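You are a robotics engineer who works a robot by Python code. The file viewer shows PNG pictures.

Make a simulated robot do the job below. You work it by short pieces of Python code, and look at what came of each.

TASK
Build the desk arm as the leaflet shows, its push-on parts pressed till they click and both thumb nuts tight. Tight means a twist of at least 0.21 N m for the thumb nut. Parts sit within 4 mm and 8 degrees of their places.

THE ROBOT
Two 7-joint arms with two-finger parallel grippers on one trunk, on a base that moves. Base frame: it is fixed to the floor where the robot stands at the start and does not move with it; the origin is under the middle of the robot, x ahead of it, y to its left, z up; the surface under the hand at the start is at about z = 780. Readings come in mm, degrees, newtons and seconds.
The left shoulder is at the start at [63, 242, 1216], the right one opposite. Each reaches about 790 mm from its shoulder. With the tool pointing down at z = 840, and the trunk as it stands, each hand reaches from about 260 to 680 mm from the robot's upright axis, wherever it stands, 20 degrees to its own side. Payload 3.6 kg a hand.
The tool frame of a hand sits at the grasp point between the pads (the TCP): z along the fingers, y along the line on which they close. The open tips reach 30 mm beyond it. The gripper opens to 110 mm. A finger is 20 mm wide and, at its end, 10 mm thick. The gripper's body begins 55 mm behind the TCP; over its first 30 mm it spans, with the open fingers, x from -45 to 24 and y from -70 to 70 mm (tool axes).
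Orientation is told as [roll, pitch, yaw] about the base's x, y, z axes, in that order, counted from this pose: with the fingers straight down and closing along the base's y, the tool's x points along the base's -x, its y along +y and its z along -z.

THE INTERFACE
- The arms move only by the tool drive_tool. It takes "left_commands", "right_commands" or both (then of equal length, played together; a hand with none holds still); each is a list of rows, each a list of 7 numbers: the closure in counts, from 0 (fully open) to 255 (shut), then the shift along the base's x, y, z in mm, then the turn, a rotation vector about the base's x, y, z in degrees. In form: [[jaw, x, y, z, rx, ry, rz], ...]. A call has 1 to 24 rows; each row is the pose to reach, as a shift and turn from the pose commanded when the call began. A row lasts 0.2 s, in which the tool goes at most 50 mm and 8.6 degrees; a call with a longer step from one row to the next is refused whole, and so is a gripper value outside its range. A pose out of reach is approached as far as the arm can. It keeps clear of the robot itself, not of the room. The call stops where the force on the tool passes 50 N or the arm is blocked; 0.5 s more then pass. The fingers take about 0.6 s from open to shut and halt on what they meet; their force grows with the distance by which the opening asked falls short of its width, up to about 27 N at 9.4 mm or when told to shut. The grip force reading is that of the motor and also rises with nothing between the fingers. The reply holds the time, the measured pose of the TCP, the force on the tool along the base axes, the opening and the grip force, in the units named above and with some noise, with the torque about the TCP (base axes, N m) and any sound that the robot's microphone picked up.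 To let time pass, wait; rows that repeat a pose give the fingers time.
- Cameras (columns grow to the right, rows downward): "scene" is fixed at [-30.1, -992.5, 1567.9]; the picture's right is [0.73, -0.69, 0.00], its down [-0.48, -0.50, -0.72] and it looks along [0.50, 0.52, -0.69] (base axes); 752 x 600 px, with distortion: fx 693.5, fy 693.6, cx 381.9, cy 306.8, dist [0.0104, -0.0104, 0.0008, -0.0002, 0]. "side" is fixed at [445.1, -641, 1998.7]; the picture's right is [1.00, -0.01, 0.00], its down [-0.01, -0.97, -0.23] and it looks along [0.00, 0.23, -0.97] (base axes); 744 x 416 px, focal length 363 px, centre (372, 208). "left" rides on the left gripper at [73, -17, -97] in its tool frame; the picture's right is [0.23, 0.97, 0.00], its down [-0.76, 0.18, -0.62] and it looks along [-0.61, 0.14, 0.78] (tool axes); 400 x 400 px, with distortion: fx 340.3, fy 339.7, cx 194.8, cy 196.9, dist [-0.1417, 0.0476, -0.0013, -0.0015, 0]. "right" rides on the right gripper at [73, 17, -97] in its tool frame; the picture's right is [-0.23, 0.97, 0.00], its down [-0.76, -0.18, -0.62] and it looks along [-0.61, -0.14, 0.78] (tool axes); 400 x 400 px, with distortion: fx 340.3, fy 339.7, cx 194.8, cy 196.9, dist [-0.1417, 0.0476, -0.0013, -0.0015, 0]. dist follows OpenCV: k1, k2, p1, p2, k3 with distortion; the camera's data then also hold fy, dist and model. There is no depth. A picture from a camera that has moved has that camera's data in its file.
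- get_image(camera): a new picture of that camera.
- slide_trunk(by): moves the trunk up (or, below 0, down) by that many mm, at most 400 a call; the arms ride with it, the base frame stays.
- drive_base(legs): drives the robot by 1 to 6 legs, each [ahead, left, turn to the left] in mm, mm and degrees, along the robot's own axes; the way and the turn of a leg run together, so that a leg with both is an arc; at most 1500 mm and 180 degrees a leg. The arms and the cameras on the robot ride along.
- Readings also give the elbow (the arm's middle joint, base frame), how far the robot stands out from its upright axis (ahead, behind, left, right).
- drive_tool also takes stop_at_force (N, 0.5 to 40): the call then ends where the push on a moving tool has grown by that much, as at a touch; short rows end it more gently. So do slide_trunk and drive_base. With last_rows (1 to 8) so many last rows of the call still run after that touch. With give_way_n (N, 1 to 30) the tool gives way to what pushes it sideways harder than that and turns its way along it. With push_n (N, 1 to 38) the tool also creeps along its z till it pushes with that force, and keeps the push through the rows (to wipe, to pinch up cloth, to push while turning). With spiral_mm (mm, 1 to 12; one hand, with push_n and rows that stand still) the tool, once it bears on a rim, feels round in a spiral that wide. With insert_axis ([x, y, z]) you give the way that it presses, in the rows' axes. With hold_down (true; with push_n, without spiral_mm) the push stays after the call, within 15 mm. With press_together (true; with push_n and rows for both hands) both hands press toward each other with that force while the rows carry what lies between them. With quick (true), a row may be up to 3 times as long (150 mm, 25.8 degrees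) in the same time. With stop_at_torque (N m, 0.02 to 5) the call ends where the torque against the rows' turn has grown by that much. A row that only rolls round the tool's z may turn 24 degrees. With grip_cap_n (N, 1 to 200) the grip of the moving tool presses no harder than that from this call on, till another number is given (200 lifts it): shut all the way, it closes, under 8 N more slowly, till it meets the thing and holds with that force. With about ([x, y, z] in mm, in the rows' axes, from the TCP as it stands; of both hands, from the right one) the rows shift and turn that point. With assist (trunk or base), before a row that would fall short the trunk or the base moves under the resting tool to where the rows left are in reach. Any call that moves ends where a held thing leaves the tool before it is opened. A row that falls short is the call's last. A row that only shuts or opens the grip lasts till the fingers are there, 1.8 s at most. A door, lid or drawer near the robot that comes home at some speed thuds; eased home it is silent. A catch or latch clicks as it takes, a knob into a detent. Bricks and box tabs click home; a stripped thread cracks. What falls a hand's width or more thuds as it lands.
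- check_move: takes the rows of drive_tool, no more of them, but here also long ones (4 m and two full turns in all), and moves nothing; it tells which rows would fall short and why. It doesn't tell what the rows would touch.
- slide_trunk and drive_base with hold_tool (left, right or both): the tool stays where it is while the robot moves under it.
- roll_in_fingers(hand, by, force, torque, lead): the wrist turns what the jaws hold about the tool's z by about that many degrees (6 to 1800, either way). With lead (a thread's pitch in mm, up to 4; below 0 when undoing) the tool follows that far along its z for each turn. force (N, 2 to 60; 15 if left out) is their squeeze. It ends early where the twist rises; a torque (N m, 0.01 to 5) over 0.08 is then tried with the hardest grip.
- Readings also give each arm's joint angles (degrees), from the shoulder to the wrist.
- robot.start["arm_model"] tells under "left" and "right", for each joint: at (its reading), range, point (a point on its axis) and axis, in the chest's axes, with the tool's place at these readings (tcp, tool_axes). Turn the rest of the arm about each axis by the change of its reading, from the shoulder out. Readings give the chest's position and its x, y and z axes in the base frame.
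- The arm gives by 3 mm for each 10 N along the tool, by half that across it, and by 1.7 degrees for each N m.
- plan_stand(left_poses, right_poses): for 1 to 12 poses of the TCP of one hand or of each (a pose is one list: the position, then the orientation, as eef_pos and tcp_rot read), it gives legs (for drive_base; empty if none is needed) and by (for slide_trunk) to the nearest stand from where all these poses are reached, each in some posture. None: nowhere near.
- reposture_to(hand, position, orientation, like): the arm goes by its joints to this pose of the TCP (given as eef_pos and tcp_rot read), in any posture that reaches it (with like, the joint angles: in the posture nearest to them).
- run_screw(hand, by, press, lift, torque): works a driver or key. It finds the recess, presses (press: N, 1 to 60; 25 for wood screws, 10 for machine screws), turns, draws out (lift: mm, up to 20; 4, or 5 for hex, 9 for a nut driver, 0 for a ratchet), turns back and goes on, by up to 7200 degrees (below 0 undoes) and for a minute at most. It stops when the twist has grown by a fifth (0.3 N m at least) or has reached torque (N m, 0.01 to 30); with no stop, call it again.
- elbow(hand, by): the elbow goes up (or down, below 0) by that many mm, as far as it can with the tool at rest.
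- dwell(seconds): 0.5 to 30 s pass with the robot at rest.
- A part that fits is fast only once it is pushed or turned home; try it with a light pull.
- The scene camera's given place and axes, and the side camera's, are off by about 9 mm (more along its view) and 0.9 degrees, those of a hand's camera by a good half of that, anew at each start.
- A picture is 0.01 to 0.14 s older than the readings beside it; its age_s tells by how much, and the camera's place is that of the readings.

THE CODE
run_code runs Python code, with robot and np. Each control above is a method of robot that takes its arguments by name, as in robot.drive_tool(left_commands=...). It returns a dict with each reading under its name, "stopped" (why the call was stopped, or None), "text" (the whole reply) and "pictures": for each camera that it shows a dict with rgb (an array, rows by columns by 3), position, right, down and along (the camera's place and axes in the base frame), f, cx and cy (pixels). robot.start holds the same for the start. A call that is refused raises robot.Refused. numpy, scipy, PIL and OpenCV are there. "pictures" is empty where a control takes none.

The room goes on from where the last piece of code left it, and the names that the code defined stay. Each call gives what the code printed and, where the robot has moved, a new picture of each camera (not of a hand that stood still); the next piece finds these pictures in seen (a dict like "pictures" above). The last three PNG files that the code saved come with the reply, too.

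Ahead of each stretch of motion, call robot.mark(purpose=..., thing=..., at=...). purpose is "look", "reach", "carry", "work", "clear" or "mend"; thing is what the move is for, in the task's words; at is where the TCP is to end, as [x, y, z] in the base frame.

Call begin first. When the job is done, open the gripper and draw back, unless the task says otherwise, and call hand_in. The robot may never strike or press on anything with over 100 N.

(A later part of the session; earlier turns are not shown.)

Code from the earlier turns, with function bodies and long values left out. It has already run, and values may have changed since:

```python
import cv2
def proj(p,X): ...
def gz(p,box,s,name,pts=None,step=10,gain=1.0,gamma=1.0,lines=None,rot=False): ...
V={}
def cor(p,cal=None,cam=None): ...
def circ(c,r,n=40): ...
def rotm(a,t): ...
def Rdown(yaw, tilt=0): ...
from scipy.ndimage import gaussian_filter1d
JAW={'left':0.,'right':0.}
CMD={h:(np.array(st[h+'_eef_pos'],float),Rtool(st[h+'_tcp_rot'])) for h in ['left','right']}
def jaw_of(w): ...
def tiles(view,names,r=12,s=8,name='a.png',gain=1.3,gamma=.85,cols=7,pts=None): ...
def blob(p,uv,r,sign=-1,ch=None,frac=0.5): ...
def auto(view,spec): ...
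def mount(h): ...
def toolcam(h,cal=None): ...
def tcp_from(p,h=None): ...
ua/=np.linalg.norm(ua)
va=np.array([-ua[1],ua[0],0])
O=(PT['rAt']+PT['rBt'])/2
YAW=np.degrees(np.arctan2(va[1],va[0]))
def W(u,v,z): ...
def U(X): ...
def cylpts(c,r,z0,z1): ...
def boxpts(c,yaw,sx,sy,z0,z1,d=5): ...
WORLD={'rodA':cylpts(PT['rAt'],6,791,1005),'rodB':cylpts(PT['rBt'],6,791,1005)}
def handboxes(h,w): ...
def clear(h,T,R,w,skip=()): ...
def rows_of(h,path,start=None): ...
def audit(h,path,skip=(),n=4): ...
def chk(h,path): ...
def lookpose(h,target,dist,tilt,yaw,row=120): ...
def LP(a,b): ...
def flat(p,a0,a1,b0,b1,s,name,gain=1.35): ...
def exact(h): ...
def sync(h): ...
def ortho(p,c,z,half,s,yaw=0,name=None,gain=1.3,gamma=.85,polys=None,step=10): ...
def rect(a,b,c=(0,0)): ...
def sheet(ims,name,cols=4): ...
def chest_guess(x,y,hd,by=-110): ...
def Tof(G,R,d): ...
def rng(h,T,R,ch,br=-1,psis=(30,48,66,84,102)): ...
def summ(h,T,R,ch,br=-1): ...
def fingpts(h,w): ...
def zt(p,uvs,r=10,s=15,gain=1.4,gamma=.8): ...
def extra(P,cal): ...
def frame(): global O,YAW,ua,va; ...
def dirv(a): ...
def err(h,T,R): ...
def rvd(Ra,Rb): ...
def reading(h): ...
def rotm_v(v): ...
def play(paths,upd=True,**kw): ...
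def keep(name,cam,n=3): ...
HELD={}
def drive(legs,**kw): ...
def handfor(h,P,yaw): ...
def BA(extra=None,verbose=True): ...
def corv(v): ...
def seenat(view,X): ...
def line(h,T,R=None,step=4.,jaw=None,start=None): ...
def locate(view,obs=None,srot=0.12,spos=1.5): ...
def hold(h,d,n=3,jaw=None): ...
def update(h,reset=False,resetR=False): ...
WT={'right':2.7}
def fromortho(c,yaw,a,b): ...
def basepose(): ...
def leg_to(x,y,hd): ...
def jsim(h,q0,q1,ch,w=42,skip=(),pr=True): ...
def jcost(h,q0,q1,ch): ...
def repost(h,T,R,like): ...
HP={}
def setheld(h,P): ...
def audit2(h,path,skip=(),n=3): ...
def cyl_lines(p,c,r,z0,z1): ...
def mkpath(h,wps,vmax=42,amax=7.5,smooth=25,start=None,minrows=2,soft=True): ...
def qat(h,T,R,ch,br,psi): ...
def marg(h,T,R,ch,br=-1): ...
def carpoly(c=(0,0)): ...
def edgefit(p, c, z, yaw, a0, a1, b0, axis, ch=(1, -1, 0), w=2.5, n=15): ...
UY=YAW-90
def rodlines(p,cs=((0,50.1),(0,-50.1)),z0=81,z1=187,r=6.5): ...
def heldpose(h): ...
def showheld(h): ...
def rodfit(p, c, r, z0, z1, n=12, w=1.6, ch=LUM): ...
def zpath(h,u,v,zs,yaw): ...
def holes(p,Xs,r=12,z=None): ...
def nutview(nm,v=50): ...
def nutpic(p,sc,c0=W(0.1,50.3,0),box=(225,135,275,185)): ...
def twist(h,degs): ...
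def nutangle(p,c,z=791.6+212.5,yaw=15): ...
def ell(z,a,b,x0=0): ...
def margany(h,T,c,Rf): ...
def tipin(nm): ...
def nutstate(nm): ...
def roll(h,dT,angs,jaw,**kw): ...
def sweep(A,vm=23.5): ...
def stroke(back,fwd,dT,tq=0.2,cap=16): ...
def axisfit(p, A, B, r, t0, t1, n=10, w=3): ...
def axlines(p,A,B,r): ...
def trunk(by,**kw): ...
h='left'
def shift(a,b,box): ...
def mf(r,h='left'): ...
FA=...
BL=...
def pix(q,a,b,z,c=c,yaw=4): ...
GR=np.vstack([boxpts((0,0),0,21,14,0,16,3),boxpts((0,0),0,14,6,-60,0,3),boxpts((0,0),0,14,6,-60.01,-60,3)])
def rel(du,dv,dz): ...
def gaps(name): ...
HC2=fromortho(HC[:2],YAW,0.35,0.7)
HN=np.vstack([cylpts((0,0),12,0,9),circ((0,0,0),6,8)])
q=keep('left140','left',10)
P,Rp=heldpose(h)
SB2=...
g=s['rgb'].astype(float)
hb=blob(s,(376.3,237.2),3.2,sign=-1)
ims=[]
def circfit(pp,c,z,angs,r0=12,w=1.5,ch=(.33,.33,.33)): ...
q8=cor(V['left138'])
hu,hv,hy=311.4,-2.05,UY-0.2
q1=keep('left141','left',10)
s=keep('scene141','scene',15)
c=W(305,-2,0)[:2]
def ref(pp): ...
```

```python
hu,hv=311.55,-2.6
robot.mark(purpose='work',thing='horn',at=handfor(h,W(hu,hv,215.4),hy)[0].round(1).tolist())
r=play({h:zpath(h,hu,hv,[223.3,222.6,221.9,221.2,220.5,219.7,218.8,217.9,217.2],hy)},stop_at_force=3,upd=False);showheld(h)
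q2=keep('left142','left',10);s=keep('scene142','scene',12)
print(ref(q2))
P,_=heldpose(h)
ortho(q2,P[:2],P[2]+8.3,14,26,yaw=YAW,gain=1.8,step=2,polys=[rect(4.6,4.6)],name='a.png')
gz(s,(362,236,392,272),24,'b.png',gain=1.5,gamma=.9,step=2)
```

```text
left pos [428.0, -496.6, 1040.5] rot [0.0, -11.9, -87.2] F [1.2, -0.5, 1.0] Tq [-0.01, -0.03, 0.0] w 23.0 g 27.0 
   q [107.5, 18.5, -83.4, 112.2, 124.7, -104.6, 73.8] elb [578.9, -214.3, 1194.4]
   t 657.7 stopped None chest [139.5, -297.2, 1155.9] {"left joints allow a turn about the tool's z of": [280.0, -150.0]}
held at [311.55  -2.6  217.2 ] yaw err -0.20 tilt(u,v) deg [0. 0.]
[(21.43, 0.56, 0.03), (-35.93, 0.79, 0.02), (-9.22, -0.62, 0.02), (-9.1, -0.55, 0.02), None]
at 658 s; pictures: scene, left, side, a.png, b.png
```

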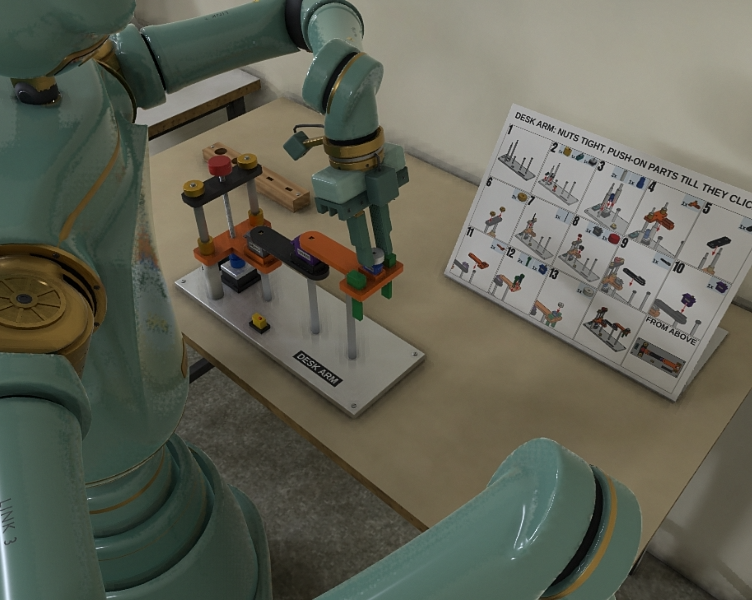

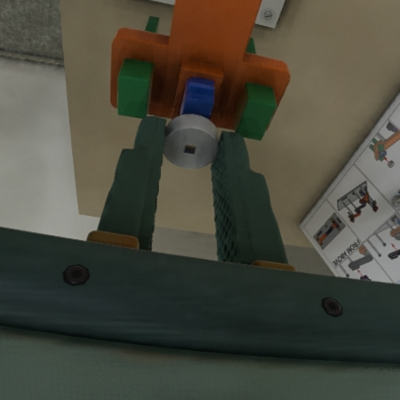

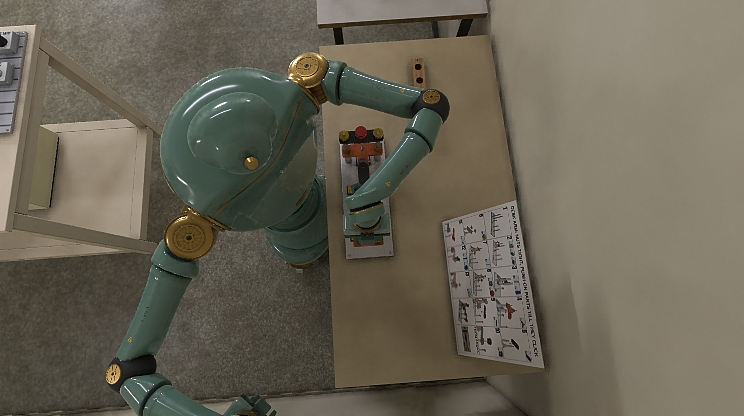

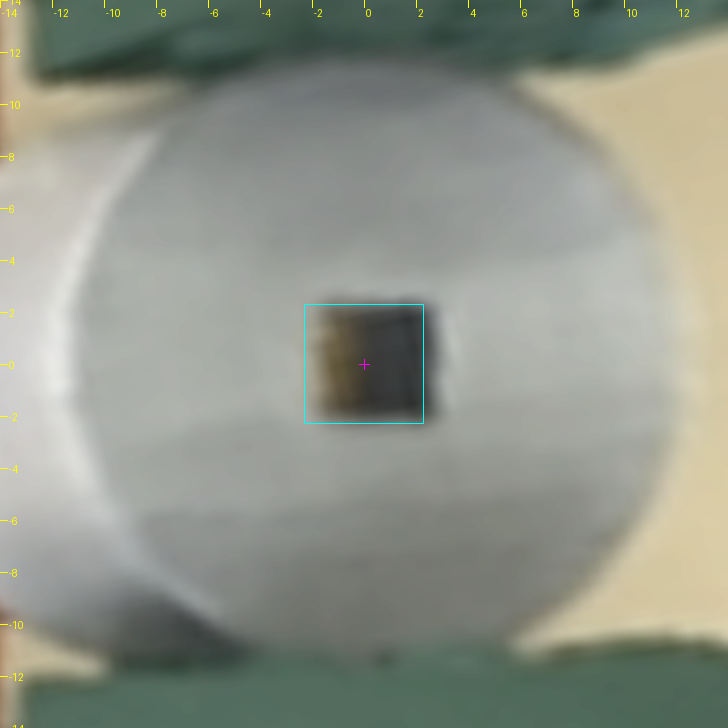

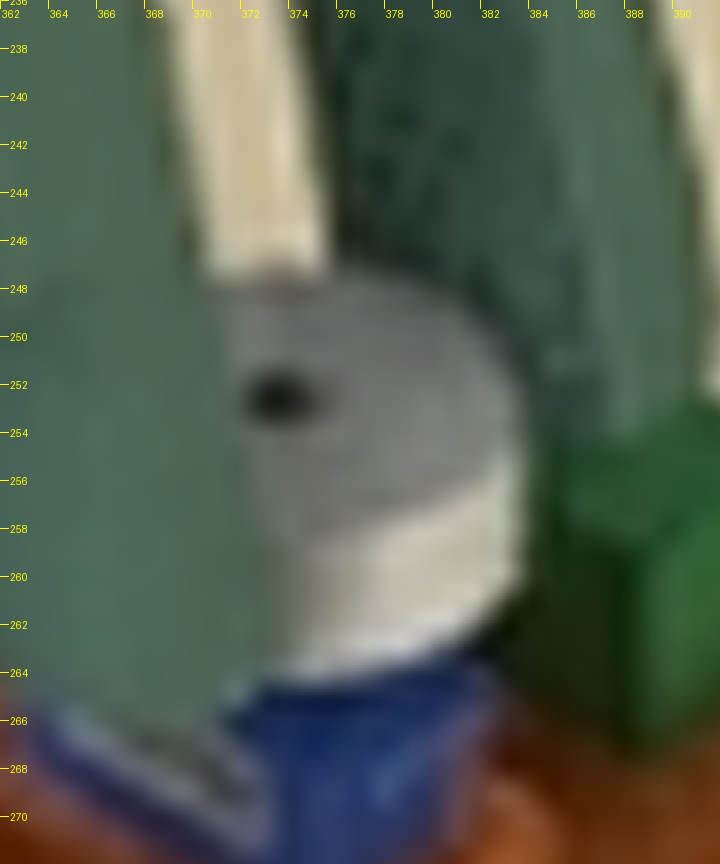

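```python
T,R=CMD[h]
r=play({h:[rel(.1,.6,-.2),rel(.2,1.2,-.5),rel(.3,1.7,-.9),rel(.3,1.7,-1.5),rel(.3,1.7,-2.0),rel(.3,1.7,-2.0),rel(.3,1.7,-2.0),rel(.3,1.7,-2.0)]},upd=False)
keep('scene143','scene',10)
print({k:shift('scene119','scene143',x)[0] for k,x in SB2.items()})
```

```text
left pos [429.7, -497.6, 1041.3] rot [-0.1, -11.8, -87.2] F [-0.4, 0.3, 1.5] Tq [0.04, 0.0, -0.04] w 23.0 g 26.7 
   q [107.0, 18.4, -82.7, 111.8, 125.1, -105.7, 73.9] elb [583.3, -216.7, 1189.0]
   t 659.4 stopped None chest [139.4, -296.6, 1152.8] {'left_mean force': [-0.33, 1.43, 1.74], 'right_mean force': [-0.56, 0.31, -0.08], "left joints allow a turn about the tool's z of": [280.0, -150.0], 'heard': 'snap, pop'}
{'fa hub': [-1.01, 0.89], 'purple label': [-1.1, 0.82], 'ua pocket': [-1.05, 0.97], 'ua hub': [-0.0, 0.31], 'carr': [-0.25, 0.22], 'thead tip': [-0.42, 0.23], 'knob': [-0.16, -0.02], 'post2': [-0.01, -0.12]}
at 659 s; pictures: scene, side
```

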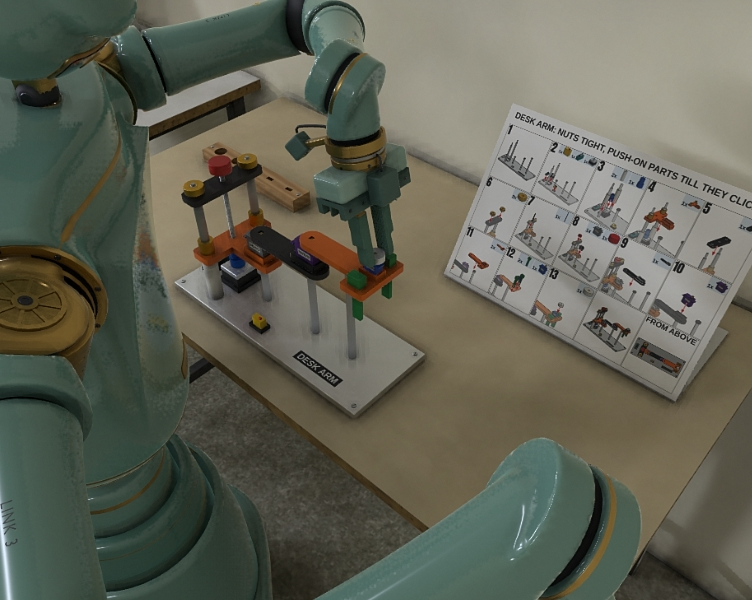

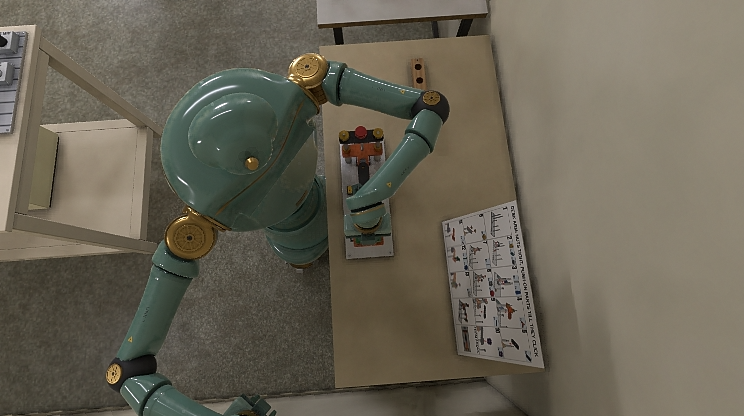

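```python
q3=keep('left143','left',10)
BB={'blue':(184,76,216,112),'greenL':(116,57,156,116),'greenR':(238,80,280,140),'thead rear':(108,25,175,58),'horn':(180,138,200,160)}
print({k:shift('left142','left143',x) for k,x in BB.items()})
sheet([gz(V[k],(150,45,250,170),7,None,step=10,gain=2,gamma=.8) for k in('left142','left143')],'a.png',2)
sheet([gz(V[k],(350,236,400,290),14,None,step=5,gain=1.7,gamma=.8) for k in('scene142','scene143')],'b.png',2)
```

```text
{'blue': ([-0.57, 1.04], 0.914), 'greenL': ([-1.87, -0.61], 0.984), 'greenR': ([-0.9, -0.64], 0.997), 'thead rear': ([-2.01, -1.0], 0.989), 'horn': ([-0.06, 0.55], 0.955)}
at 659 s; pictures: a.png, b.png
```

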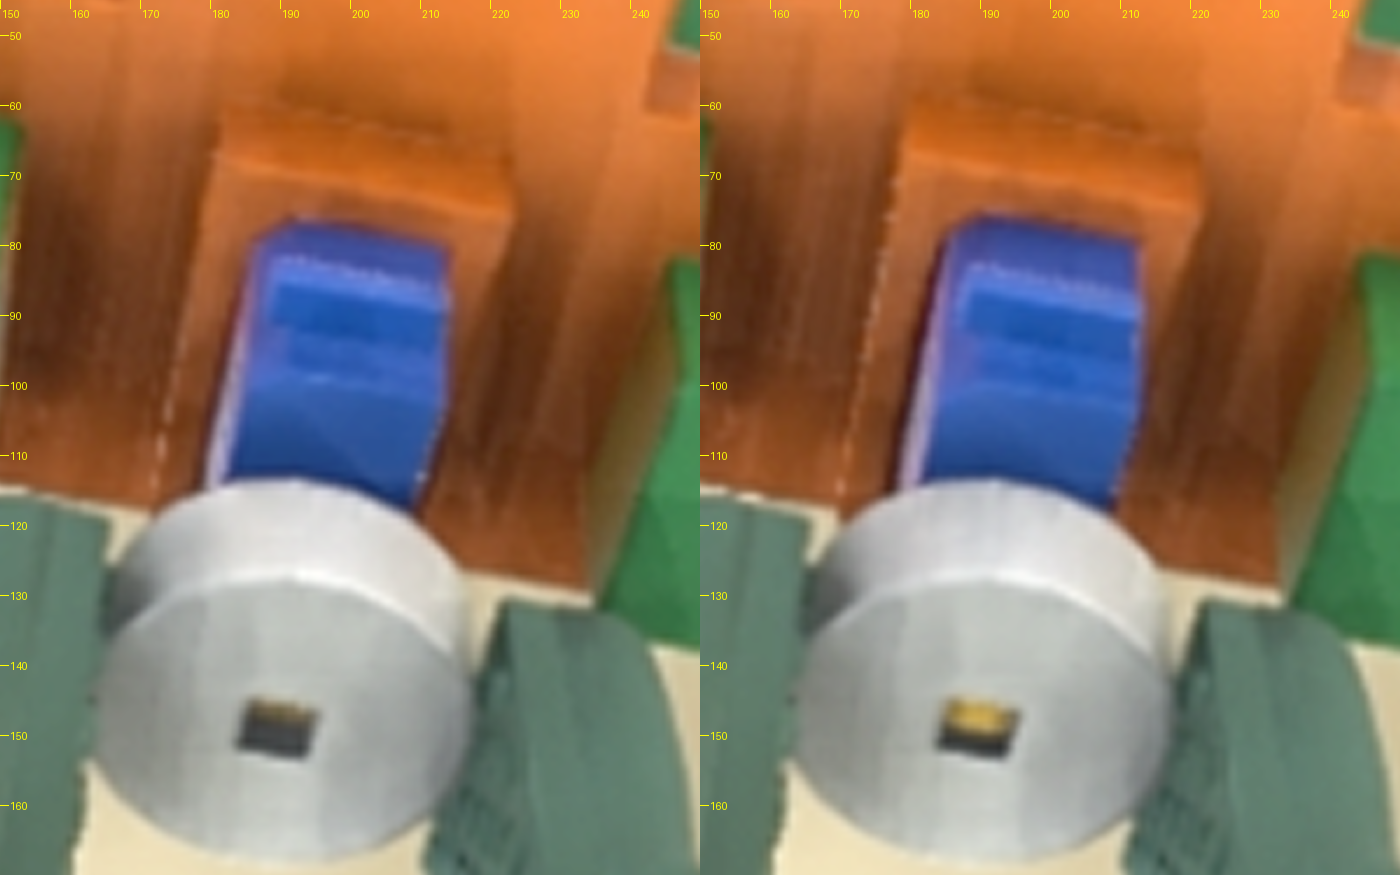

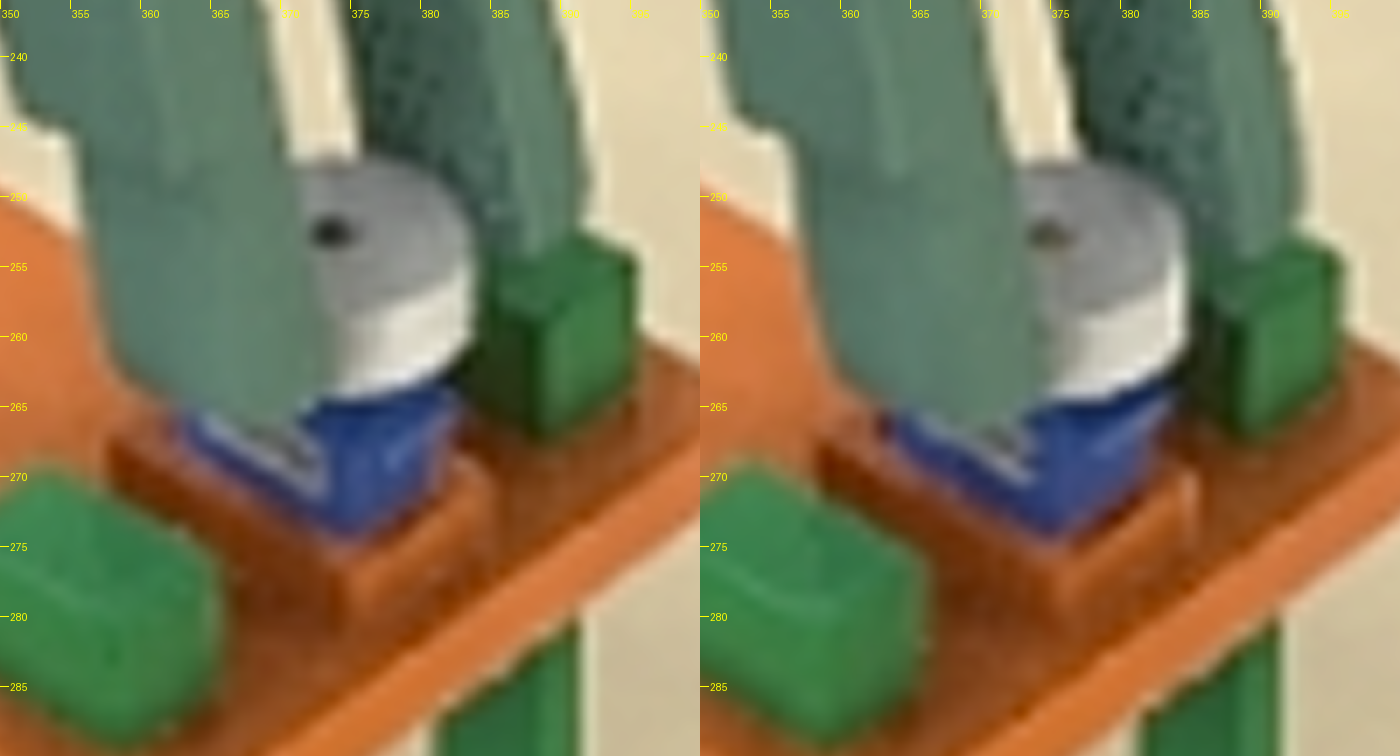

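```python
T,R=CMD[h]
robot.mark(purpose='mend',thing='blue servo',at=(T+[0,0,-1.5]).round(1).tolist())
r=play({h:[rel(-.2,0,-.6),rel(-.4,0,-1.2),rel(-.4,0,-1.8),rel(-.4,0,-1.8),rel(-.4,0,-1.8),rel(-.4,0,-1.8)]},upd=False)
q4=keep('left144','left',10);keep('scene144','scene',10)
print({k:shift('left142','left144',x) for k,x in BB.items()})
print({k:shift('scene119','scene144',x)[0] for k,x in SB2.items()})
sheet([gz(V[k],(350,236,400,290),12,None,step=5,gain=1.7,gamma=.8) for k in('scene142','scene143','scene144')],'b.png',3)
```

```text
left pos [429.9, -496.9, 1038.4] rot [0.1, -12.0, -87.2] F [-0.5, -0.8, 3.8] Tq [-0.03, 0.0, -0.02] w 23.0 g 26.9 
   q [106.9, 18.5, -82.8, 112.1, 124.7, -105.5, 74.1] elb [579.6, -213.4, 1186.3]
   t 660.7 stopped None chest [139.5, -296.7, 1152.8] {'left_mean force': [0.37, -0.07, 3.7], 'right_mean force': [0.04, -0.26, 0.14], "left joints allow a turn about the tool's z of": [280.0, -150.0]}
{'blue': ([-0.63, 1.24], 0.948), 'greenL': ([-2.17, 0.79], 0.975), 'greenR': ([-0.65, 0.65], 0.996), 'thead rear': ([-2.38, 0.09], 0.991), 'horn': ([-0.08, 0.52], 0.955)}
{'fa hub': [-1.0, 0.85], 'purple label': [-1.07, 0.82], 'ua pocket': [-1.06, 0.92], 'ua hub': [-0.03, 0.34], 'carr': [-0.25, 0.19], 'thead tip': [-0.44, 0.23], 'knob': [-0.16, -0.04], 'post2': [-0.02, -0.1]}
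at 661 s; pictures: scene, side, b.png
```

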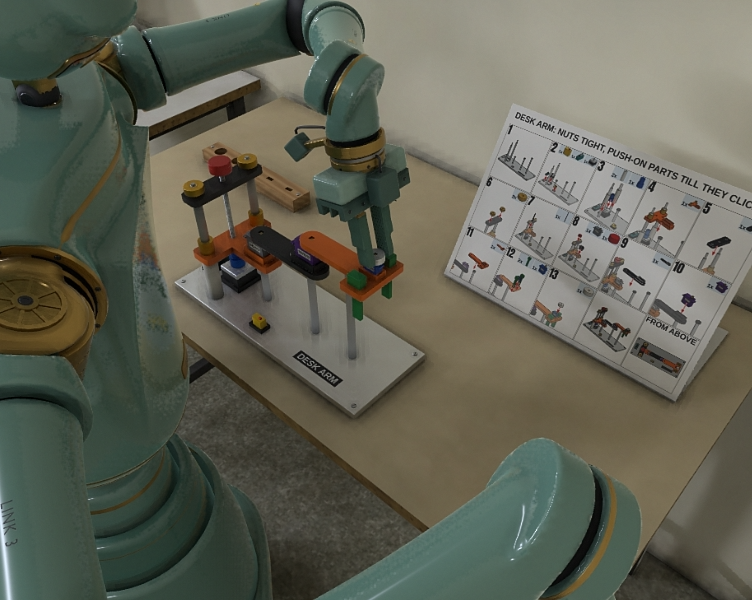

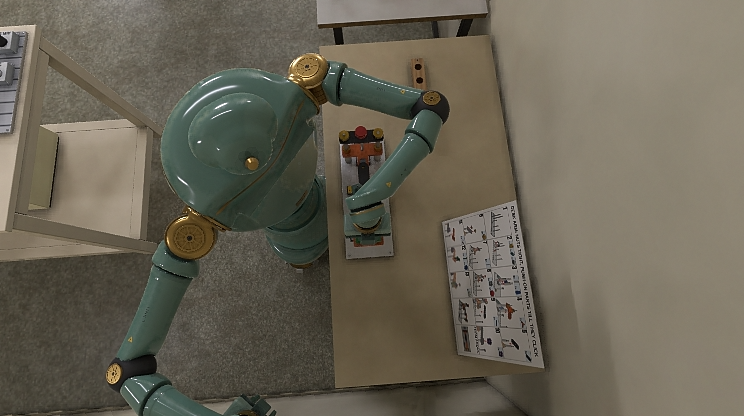

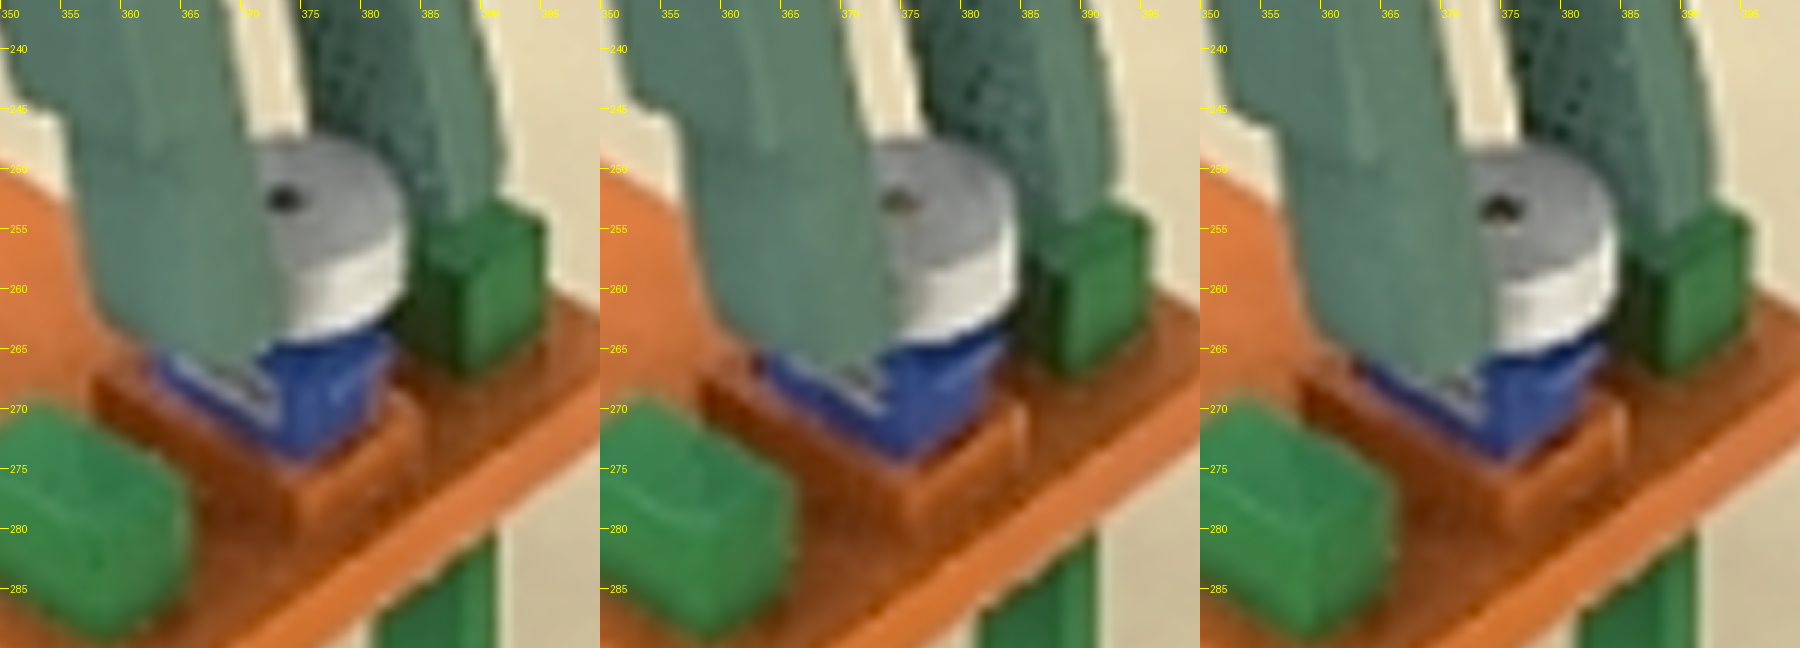

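```python
T,R=CMD[h]
r=play({h:[rel(0,.2,.6),rel(0,.7,.9),rel(0,1.2,.9),rel(0,1.5,.9),rel(0,1.5,.9),rel(0,1.5,.9),rel(0,1.5,.9)]},upd=False)
q5=keep('left145','left',10);keep('scene145','scene',10)
print({k:shift('left142','left145',x) for k,x in BB.items()})
print({k:shift('scene119','scene145',x)[0] for k,x in SB2.items()})
c=W(305,-1,0)[:2]
ortho(q5,c,O[2]+212.6,24,18,yaw=YAW,gain=1.8,step=2,polys=[rect(23,12,(.8,0))],name='a.png')
print(U(CMD[h][0]))
```

```text
left pos [429.3, -496.5, 1038.3] rot [-0.1, -12.0, -87.2] F [-1.6, -1.0, 3.7] Tq [-0.02, 0.07, -0.01] w 23.0 g 27.4 
   q [106.8, 18.6, -82.7, 112.0, 124.7, -105.5, 73.8] elb [580.3, -212.6, 1186.3]
   t 662.2 stopped None chest [139.2, -296.7, 1152.8] {'left_mean force': [-1.46, -0.63, 3.59], 'right_mean force': [-0.07, -0.02, -0.2], "left joints allow a turn about the tool's z of": [280.0, -160.0]}
{'blue': ([-0.76, 1.27], 0.945), 'greenL': ([-2.6, 0.88], 0.973), 'greenR': ([-0.9, 0.84], 0.995), 'thead rear': ([-2.63, 0.26], 0.989), 'horn': ([-0.05, 0.55], 0.955)}
{'fa hub': [-0.92, 0.87], 'purple label': [-1.08, 0.79], 'ua pocket': [-1.02, 0.9], 'ua hub': [-0.01, 0.32], 'carr': [-0.25, 0.21], 'thead tip': [-0.38, 0.15], 'knob': [-0.16, -0.01], 'post2': [-0.02, -0.1]}
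[307.6    0.77 245.97]
at 662 s; pictures: scene, side, a.png
```

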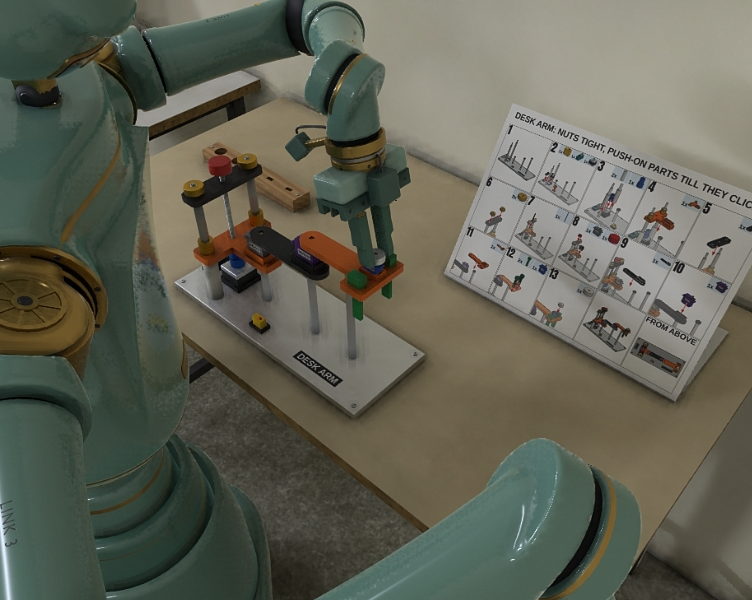

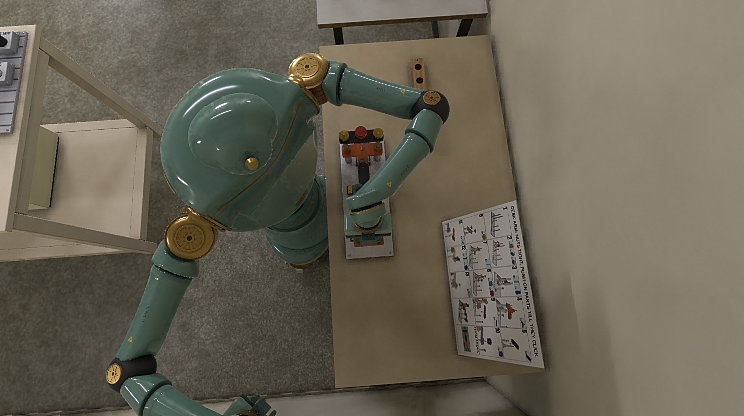

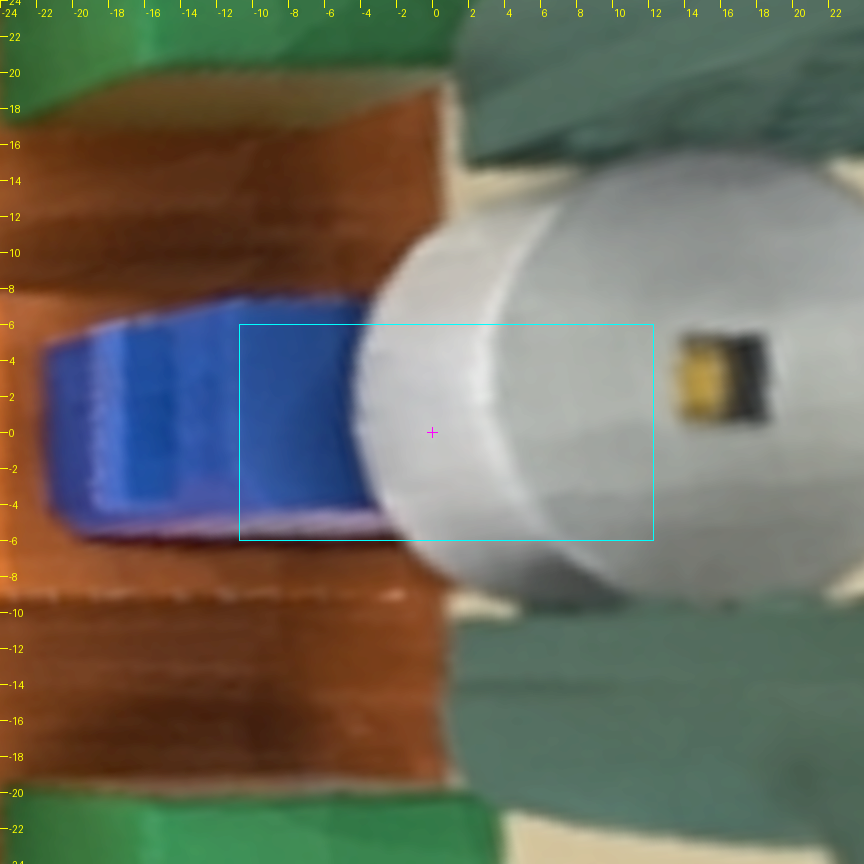

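```python
T,R=CMD[h]
r=play({h:[rel(0,0,.7),rel(0,0,1.3),rel(0,0,1.3),rel(0,0,1.3),rel(0,0,1.3)]},upd=False)
q5=keep('left146','left',10);keep('scene146','scene',10)
print({k:shift('left142','left146',x) for k,x in BB.items()})
print({k:shift('scene119','scene146',x)[0] for k,x in SB2.items()})
```

```text
left pos [429.8, -496.7, 1039.1] rot [-0.1, -11.9, -87.2] F [-1.5, -1.1, 1.6] Tq [-0.06, 0.06, -0.02] w 23.0 g 27.4 
   q [106.8, 18.8, -82.7, 112.1, 124.8, -105.5, 73.8] elb [581.6, -212.7, 1190.7]
   t 663.4 stopped None chest [139.3, -296.9, 1152.8] {'left_mean force': [-1.13, -0.75, 1.72], 'right_mean force': [-0.23, -0.07, -0.01], "left joints allow a turn about the tool's z of": [280.0, -150.0]}
{'blue': ([-0.71, 1.16], 0.936), 'greenL': ([-2.62, 2.13], 0.967), 'greenR': ([-1.2, 1.58], 0.991), 'thead rear': ([-2.66, 1.74], 0.991), 'horn': ([-0.11, 0.53], 0.954)}
{'fa hub': [-0.74, 0.72], 'purple label': [-0.88, 0.68], 'ua pocket': [-0.85, 0.72], 'ua hub': [-0.02, 0.36], 'carr': [-0.27, 0.2], 'thead tip': [-0.05, -0.23], 'knob': [-0.16, -0.03], 'post2': [-0.02, -0.13]}
at 663 s; pictures: scene, side
```

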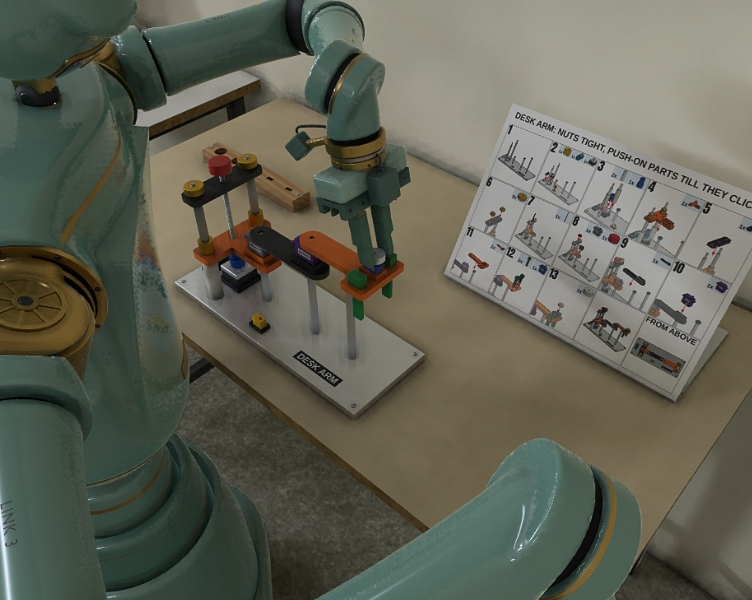

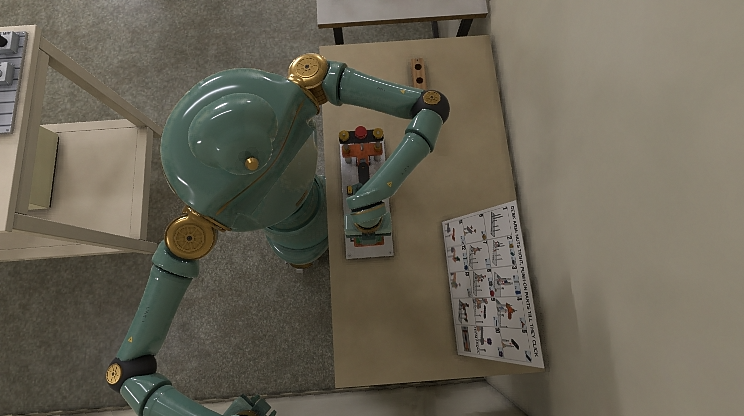

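```python
T,R=CMD[h]
Rp=rotm([0,0,1],np.radians(UY))
WORLD['horn']=HN@Rp.T+W(311.5,-0.6,214.8);WORLD['blue']=BL@Rp.T+W(305.6,-0.8,188.6)
WORLD['green1']=GR@Rp.T+W(305.4,-30,188.6);WORLD['green2']=GR@Rp.T+W(305.4,28,188.6);WORLD['fa']=FA@Rp.T+W(193.6,-1,178.6)
WORLD['fa']=np.vstack([WORLD['fa'][U(WORLD['fa'])[:,2]<188.7],boxpts((0,0),0,30.2,19.2,188.6,196.6,2)@Rp.T+W(305.4,-1,0)])
HELD.pop(h);HP.pop(h);WT[h]=0
Rb=Rdown(273.8,-18)
def Gof(u,v,z=204): return W(u,v,z)-30*Rb[:,2]+10*Rb[:,0]
Gb=Gof(302.9,-0.8);print(U(Gb),[(round(d,1),a,b) for d,a,b in clear(h,Gb,Rb,18)[:8]],[(round(d,1),a,b) for d,a,b in clear(h,Gb,Rb,11.5,skip=('blue',))[:4]])
Tn=T-0.6*va
pa0=[(T-0.3*va,R,jaw_of(32)),(Tn,R,jaw_of(32))]
JAW[h]=jaw_of(32)
hov=Gb-14*Rb[:,2]
pa1=mkpath(h,[(Tn-17*ua+[0,0,1],Rdown(273.5,-15),31),(hov,Rb,21)],vmax=12,amax=3,smooth=4,start=(Tn,R))
cm=CMD[h];CMD[h]=(Tn,R);audit(h,pa1,n=5);CMD[h]=cm;JAW[h]=255
robot.mark(purpose='mend',thing='blue servo',at=Gb.round(1).tolist())
r=play({h:pa0+pa1})
q=keep('left147','left',10);keep('scene147','scene',10)
print({k:shift('scene119','scene147',x)[0] for k,x in SB2.items() if k in('ua pocket','thead tip')})
c=W(305,-1,0)[:2]
sheet([ortho(q,c,O[2]+z,24,16,yaw=YAW,gain=1.8,step=2,polys=pl) for z,pl in((212.6,[rect(23,12,(.6,0))]),(214.8,[circ((6.5,0,0),12)[:,:2]]))],'a.png',2)
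```

```text
[284.12  -0.71 229.44] [(np.float64(2.8), 'tip1', 'green2'), (np.float64(3.0), 'tip-1', 'blue'), (np.float64(3.0), 'tip1', 'blue'), (np.float64(3.1), 'tip1', 'fa'), (np.float64(3.2), 'tip-1', 'fa'), (np.float64(3.2), 'tip-1', 'green1'), (np.float64(3.2), 'tip1', 'horn'), (np.float64(3.6), 'tip-1', 'horn')] [(np.float64(1.6), 'tip1', 'horn'), (np.float64(1.7), 'tip-1', 'horn'), (np.float64(3.1), 'tip1', 'fa'), (np.float64(3.2), 'tip-1', 'fa')]
left 7 rows; clearance [('horn', (2.4, 'tip-1', 3)), ('blue', (5.4, 'tip-1', 6)), ('green2', (11.0, 'tip1', 6)), ('green1', (11.1, 'tip-1', 6)), ('fa', (17.2, 'tip-1', 6))]
left pos [425.8, -469.2, 1034.8] rot [0.2, -17.7, -86.5] F [0.3, -0.2, -0.6] Tq [0.0, -0.01, -0.01] w 21.5 g 0.1 
   q [104.6, 25.3, -81.3, 123.0, 117.8, -101.7, 77.1] elb [593.9, -180.3, 1175.2]
   t 665.9 stopped None chest [139.6, -296.7, 1152.8] {"left joints allow a turn about the tool's z of": [280.0, -160.0]}
   innov left [-0.8  1.5 -0.1] [ 0.31 -0.12 -0.18] k 0.62
{'ua pocket': [-0.75, 0.7], 'thead tip': [0.02, -0.3]}
at 666 s; pictures: scene, left, side, a.png
```

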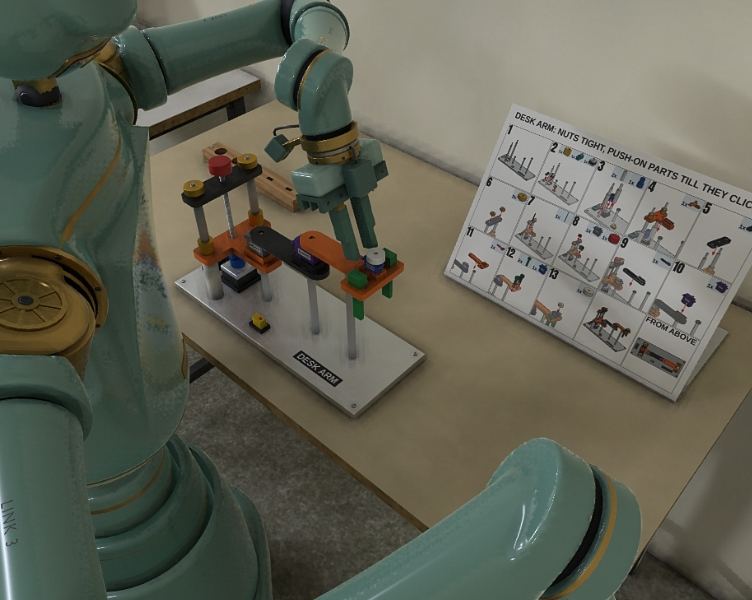

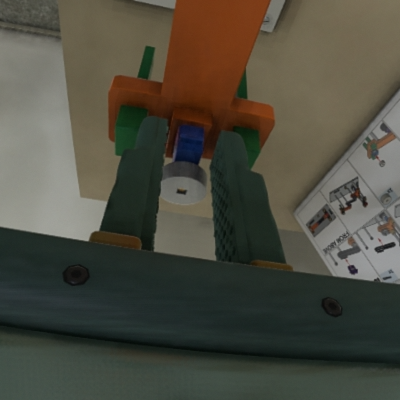

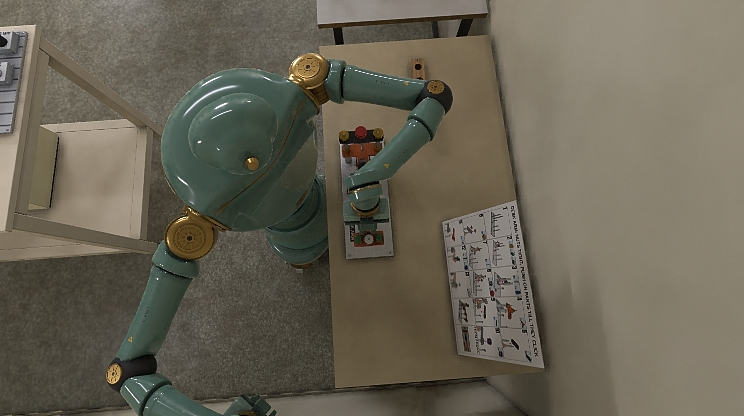

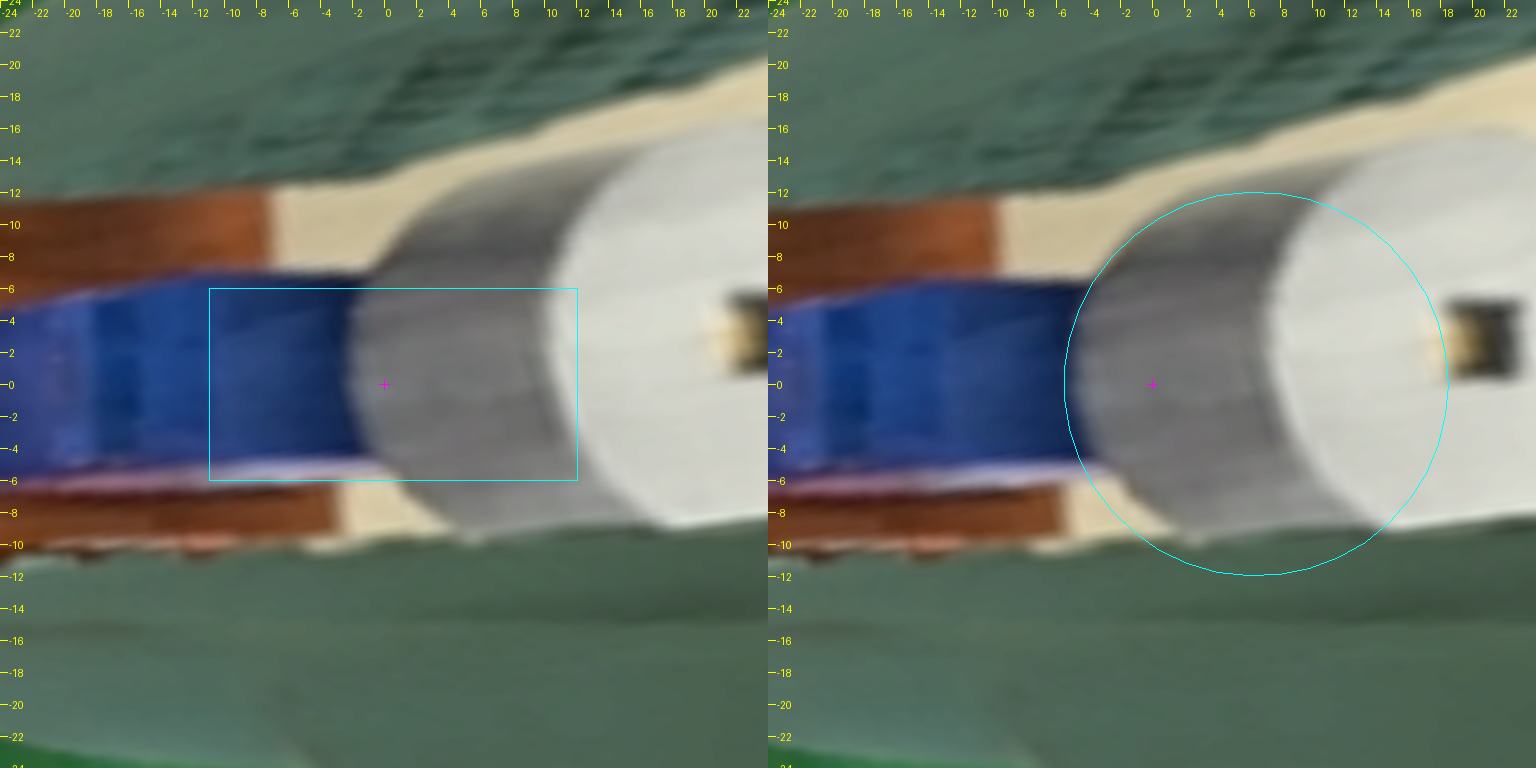

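```python
Gb=Gof(303.1,-0.2)
pa=mkpath(h,[(Gb,Rb,18)],vmax=5,soft=False)
r=play({h:pa},stop_at_force=3,upd=False)
if not r['stopped']:
    r=play({h:[(Gb,Rb,255)]},upd=False)
    robot.mark(purpose='work',thing='blue servo',at=Gb.round(1).tolist())
    d=0
    while 'heard' not in r and d<4.5 and r.get('left_mean force',[0,0,0])[2]<6:
        d0=d;d+=2.0 if d==0 else 1.0
        r=play({h:[(Gb+[0,0,-(d0+d)/2],Rb,255)]+[(Gb+[0,0,-d],Rb,255)]*3},upd=False)
q=keep('left148','left',8);keep('scene148','scene',10)
print({k:shift('scene119','scene148',x)[0] for k,x in SB2.items() if k in('ua pocket','thead tip','fa hub')})
gz(V['scene148'],(320,210,420,330),8,'b.png',gain=1.6,gamma=.8)
```

```text
left pos [429.1, -474.7, 1021.1] rot [-0.1, -18.4, -85.9] F [0.2, -0.2, 0.0] Tq [0.01, -0.01, 0.02] w 18.0 g 0.1 
   q [102.4, 25.2, -81.8, 122.5, 114.6, -100.5, 76.5] elb [588.8, -179.7, 1164.2]
   t 667.5 stopped None chest [139.7, -296.6, 1152.8] {"left joints allow a turn about the tool's z of": [280.0, -160.0]}
left pos [429.6, -474.4, 1019.9] rot [-0.2, -18.3, -85.9] F [-2.2, 1.0, 1.3] Tq [-0.04, 0.0, -0.01] w 10.7 g 27.0 
   q [102.3, 25.1, -81.8, 122.4, 114.6, -100.5, 76.4] elb [588.8, -179.7, 1164.2]
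   t 668.0 stopped None chest [139.3, -296.8, 1152.8] {'left_mean force': [-0.62, 0.03, 0.51], 'right_mean force': [0.17, 0.12, -0.13], "left joints allow a turn about the tool's z of": [280.0, -160.0], 'heard': 'snap'}
{'fa hub': [-0.53, 0.62], 'ua pocket': [-0.68, 0.59], 'thead tip': [0.42, -0.58]}
at 668 s; pictures: scene, left, side, b.png
```

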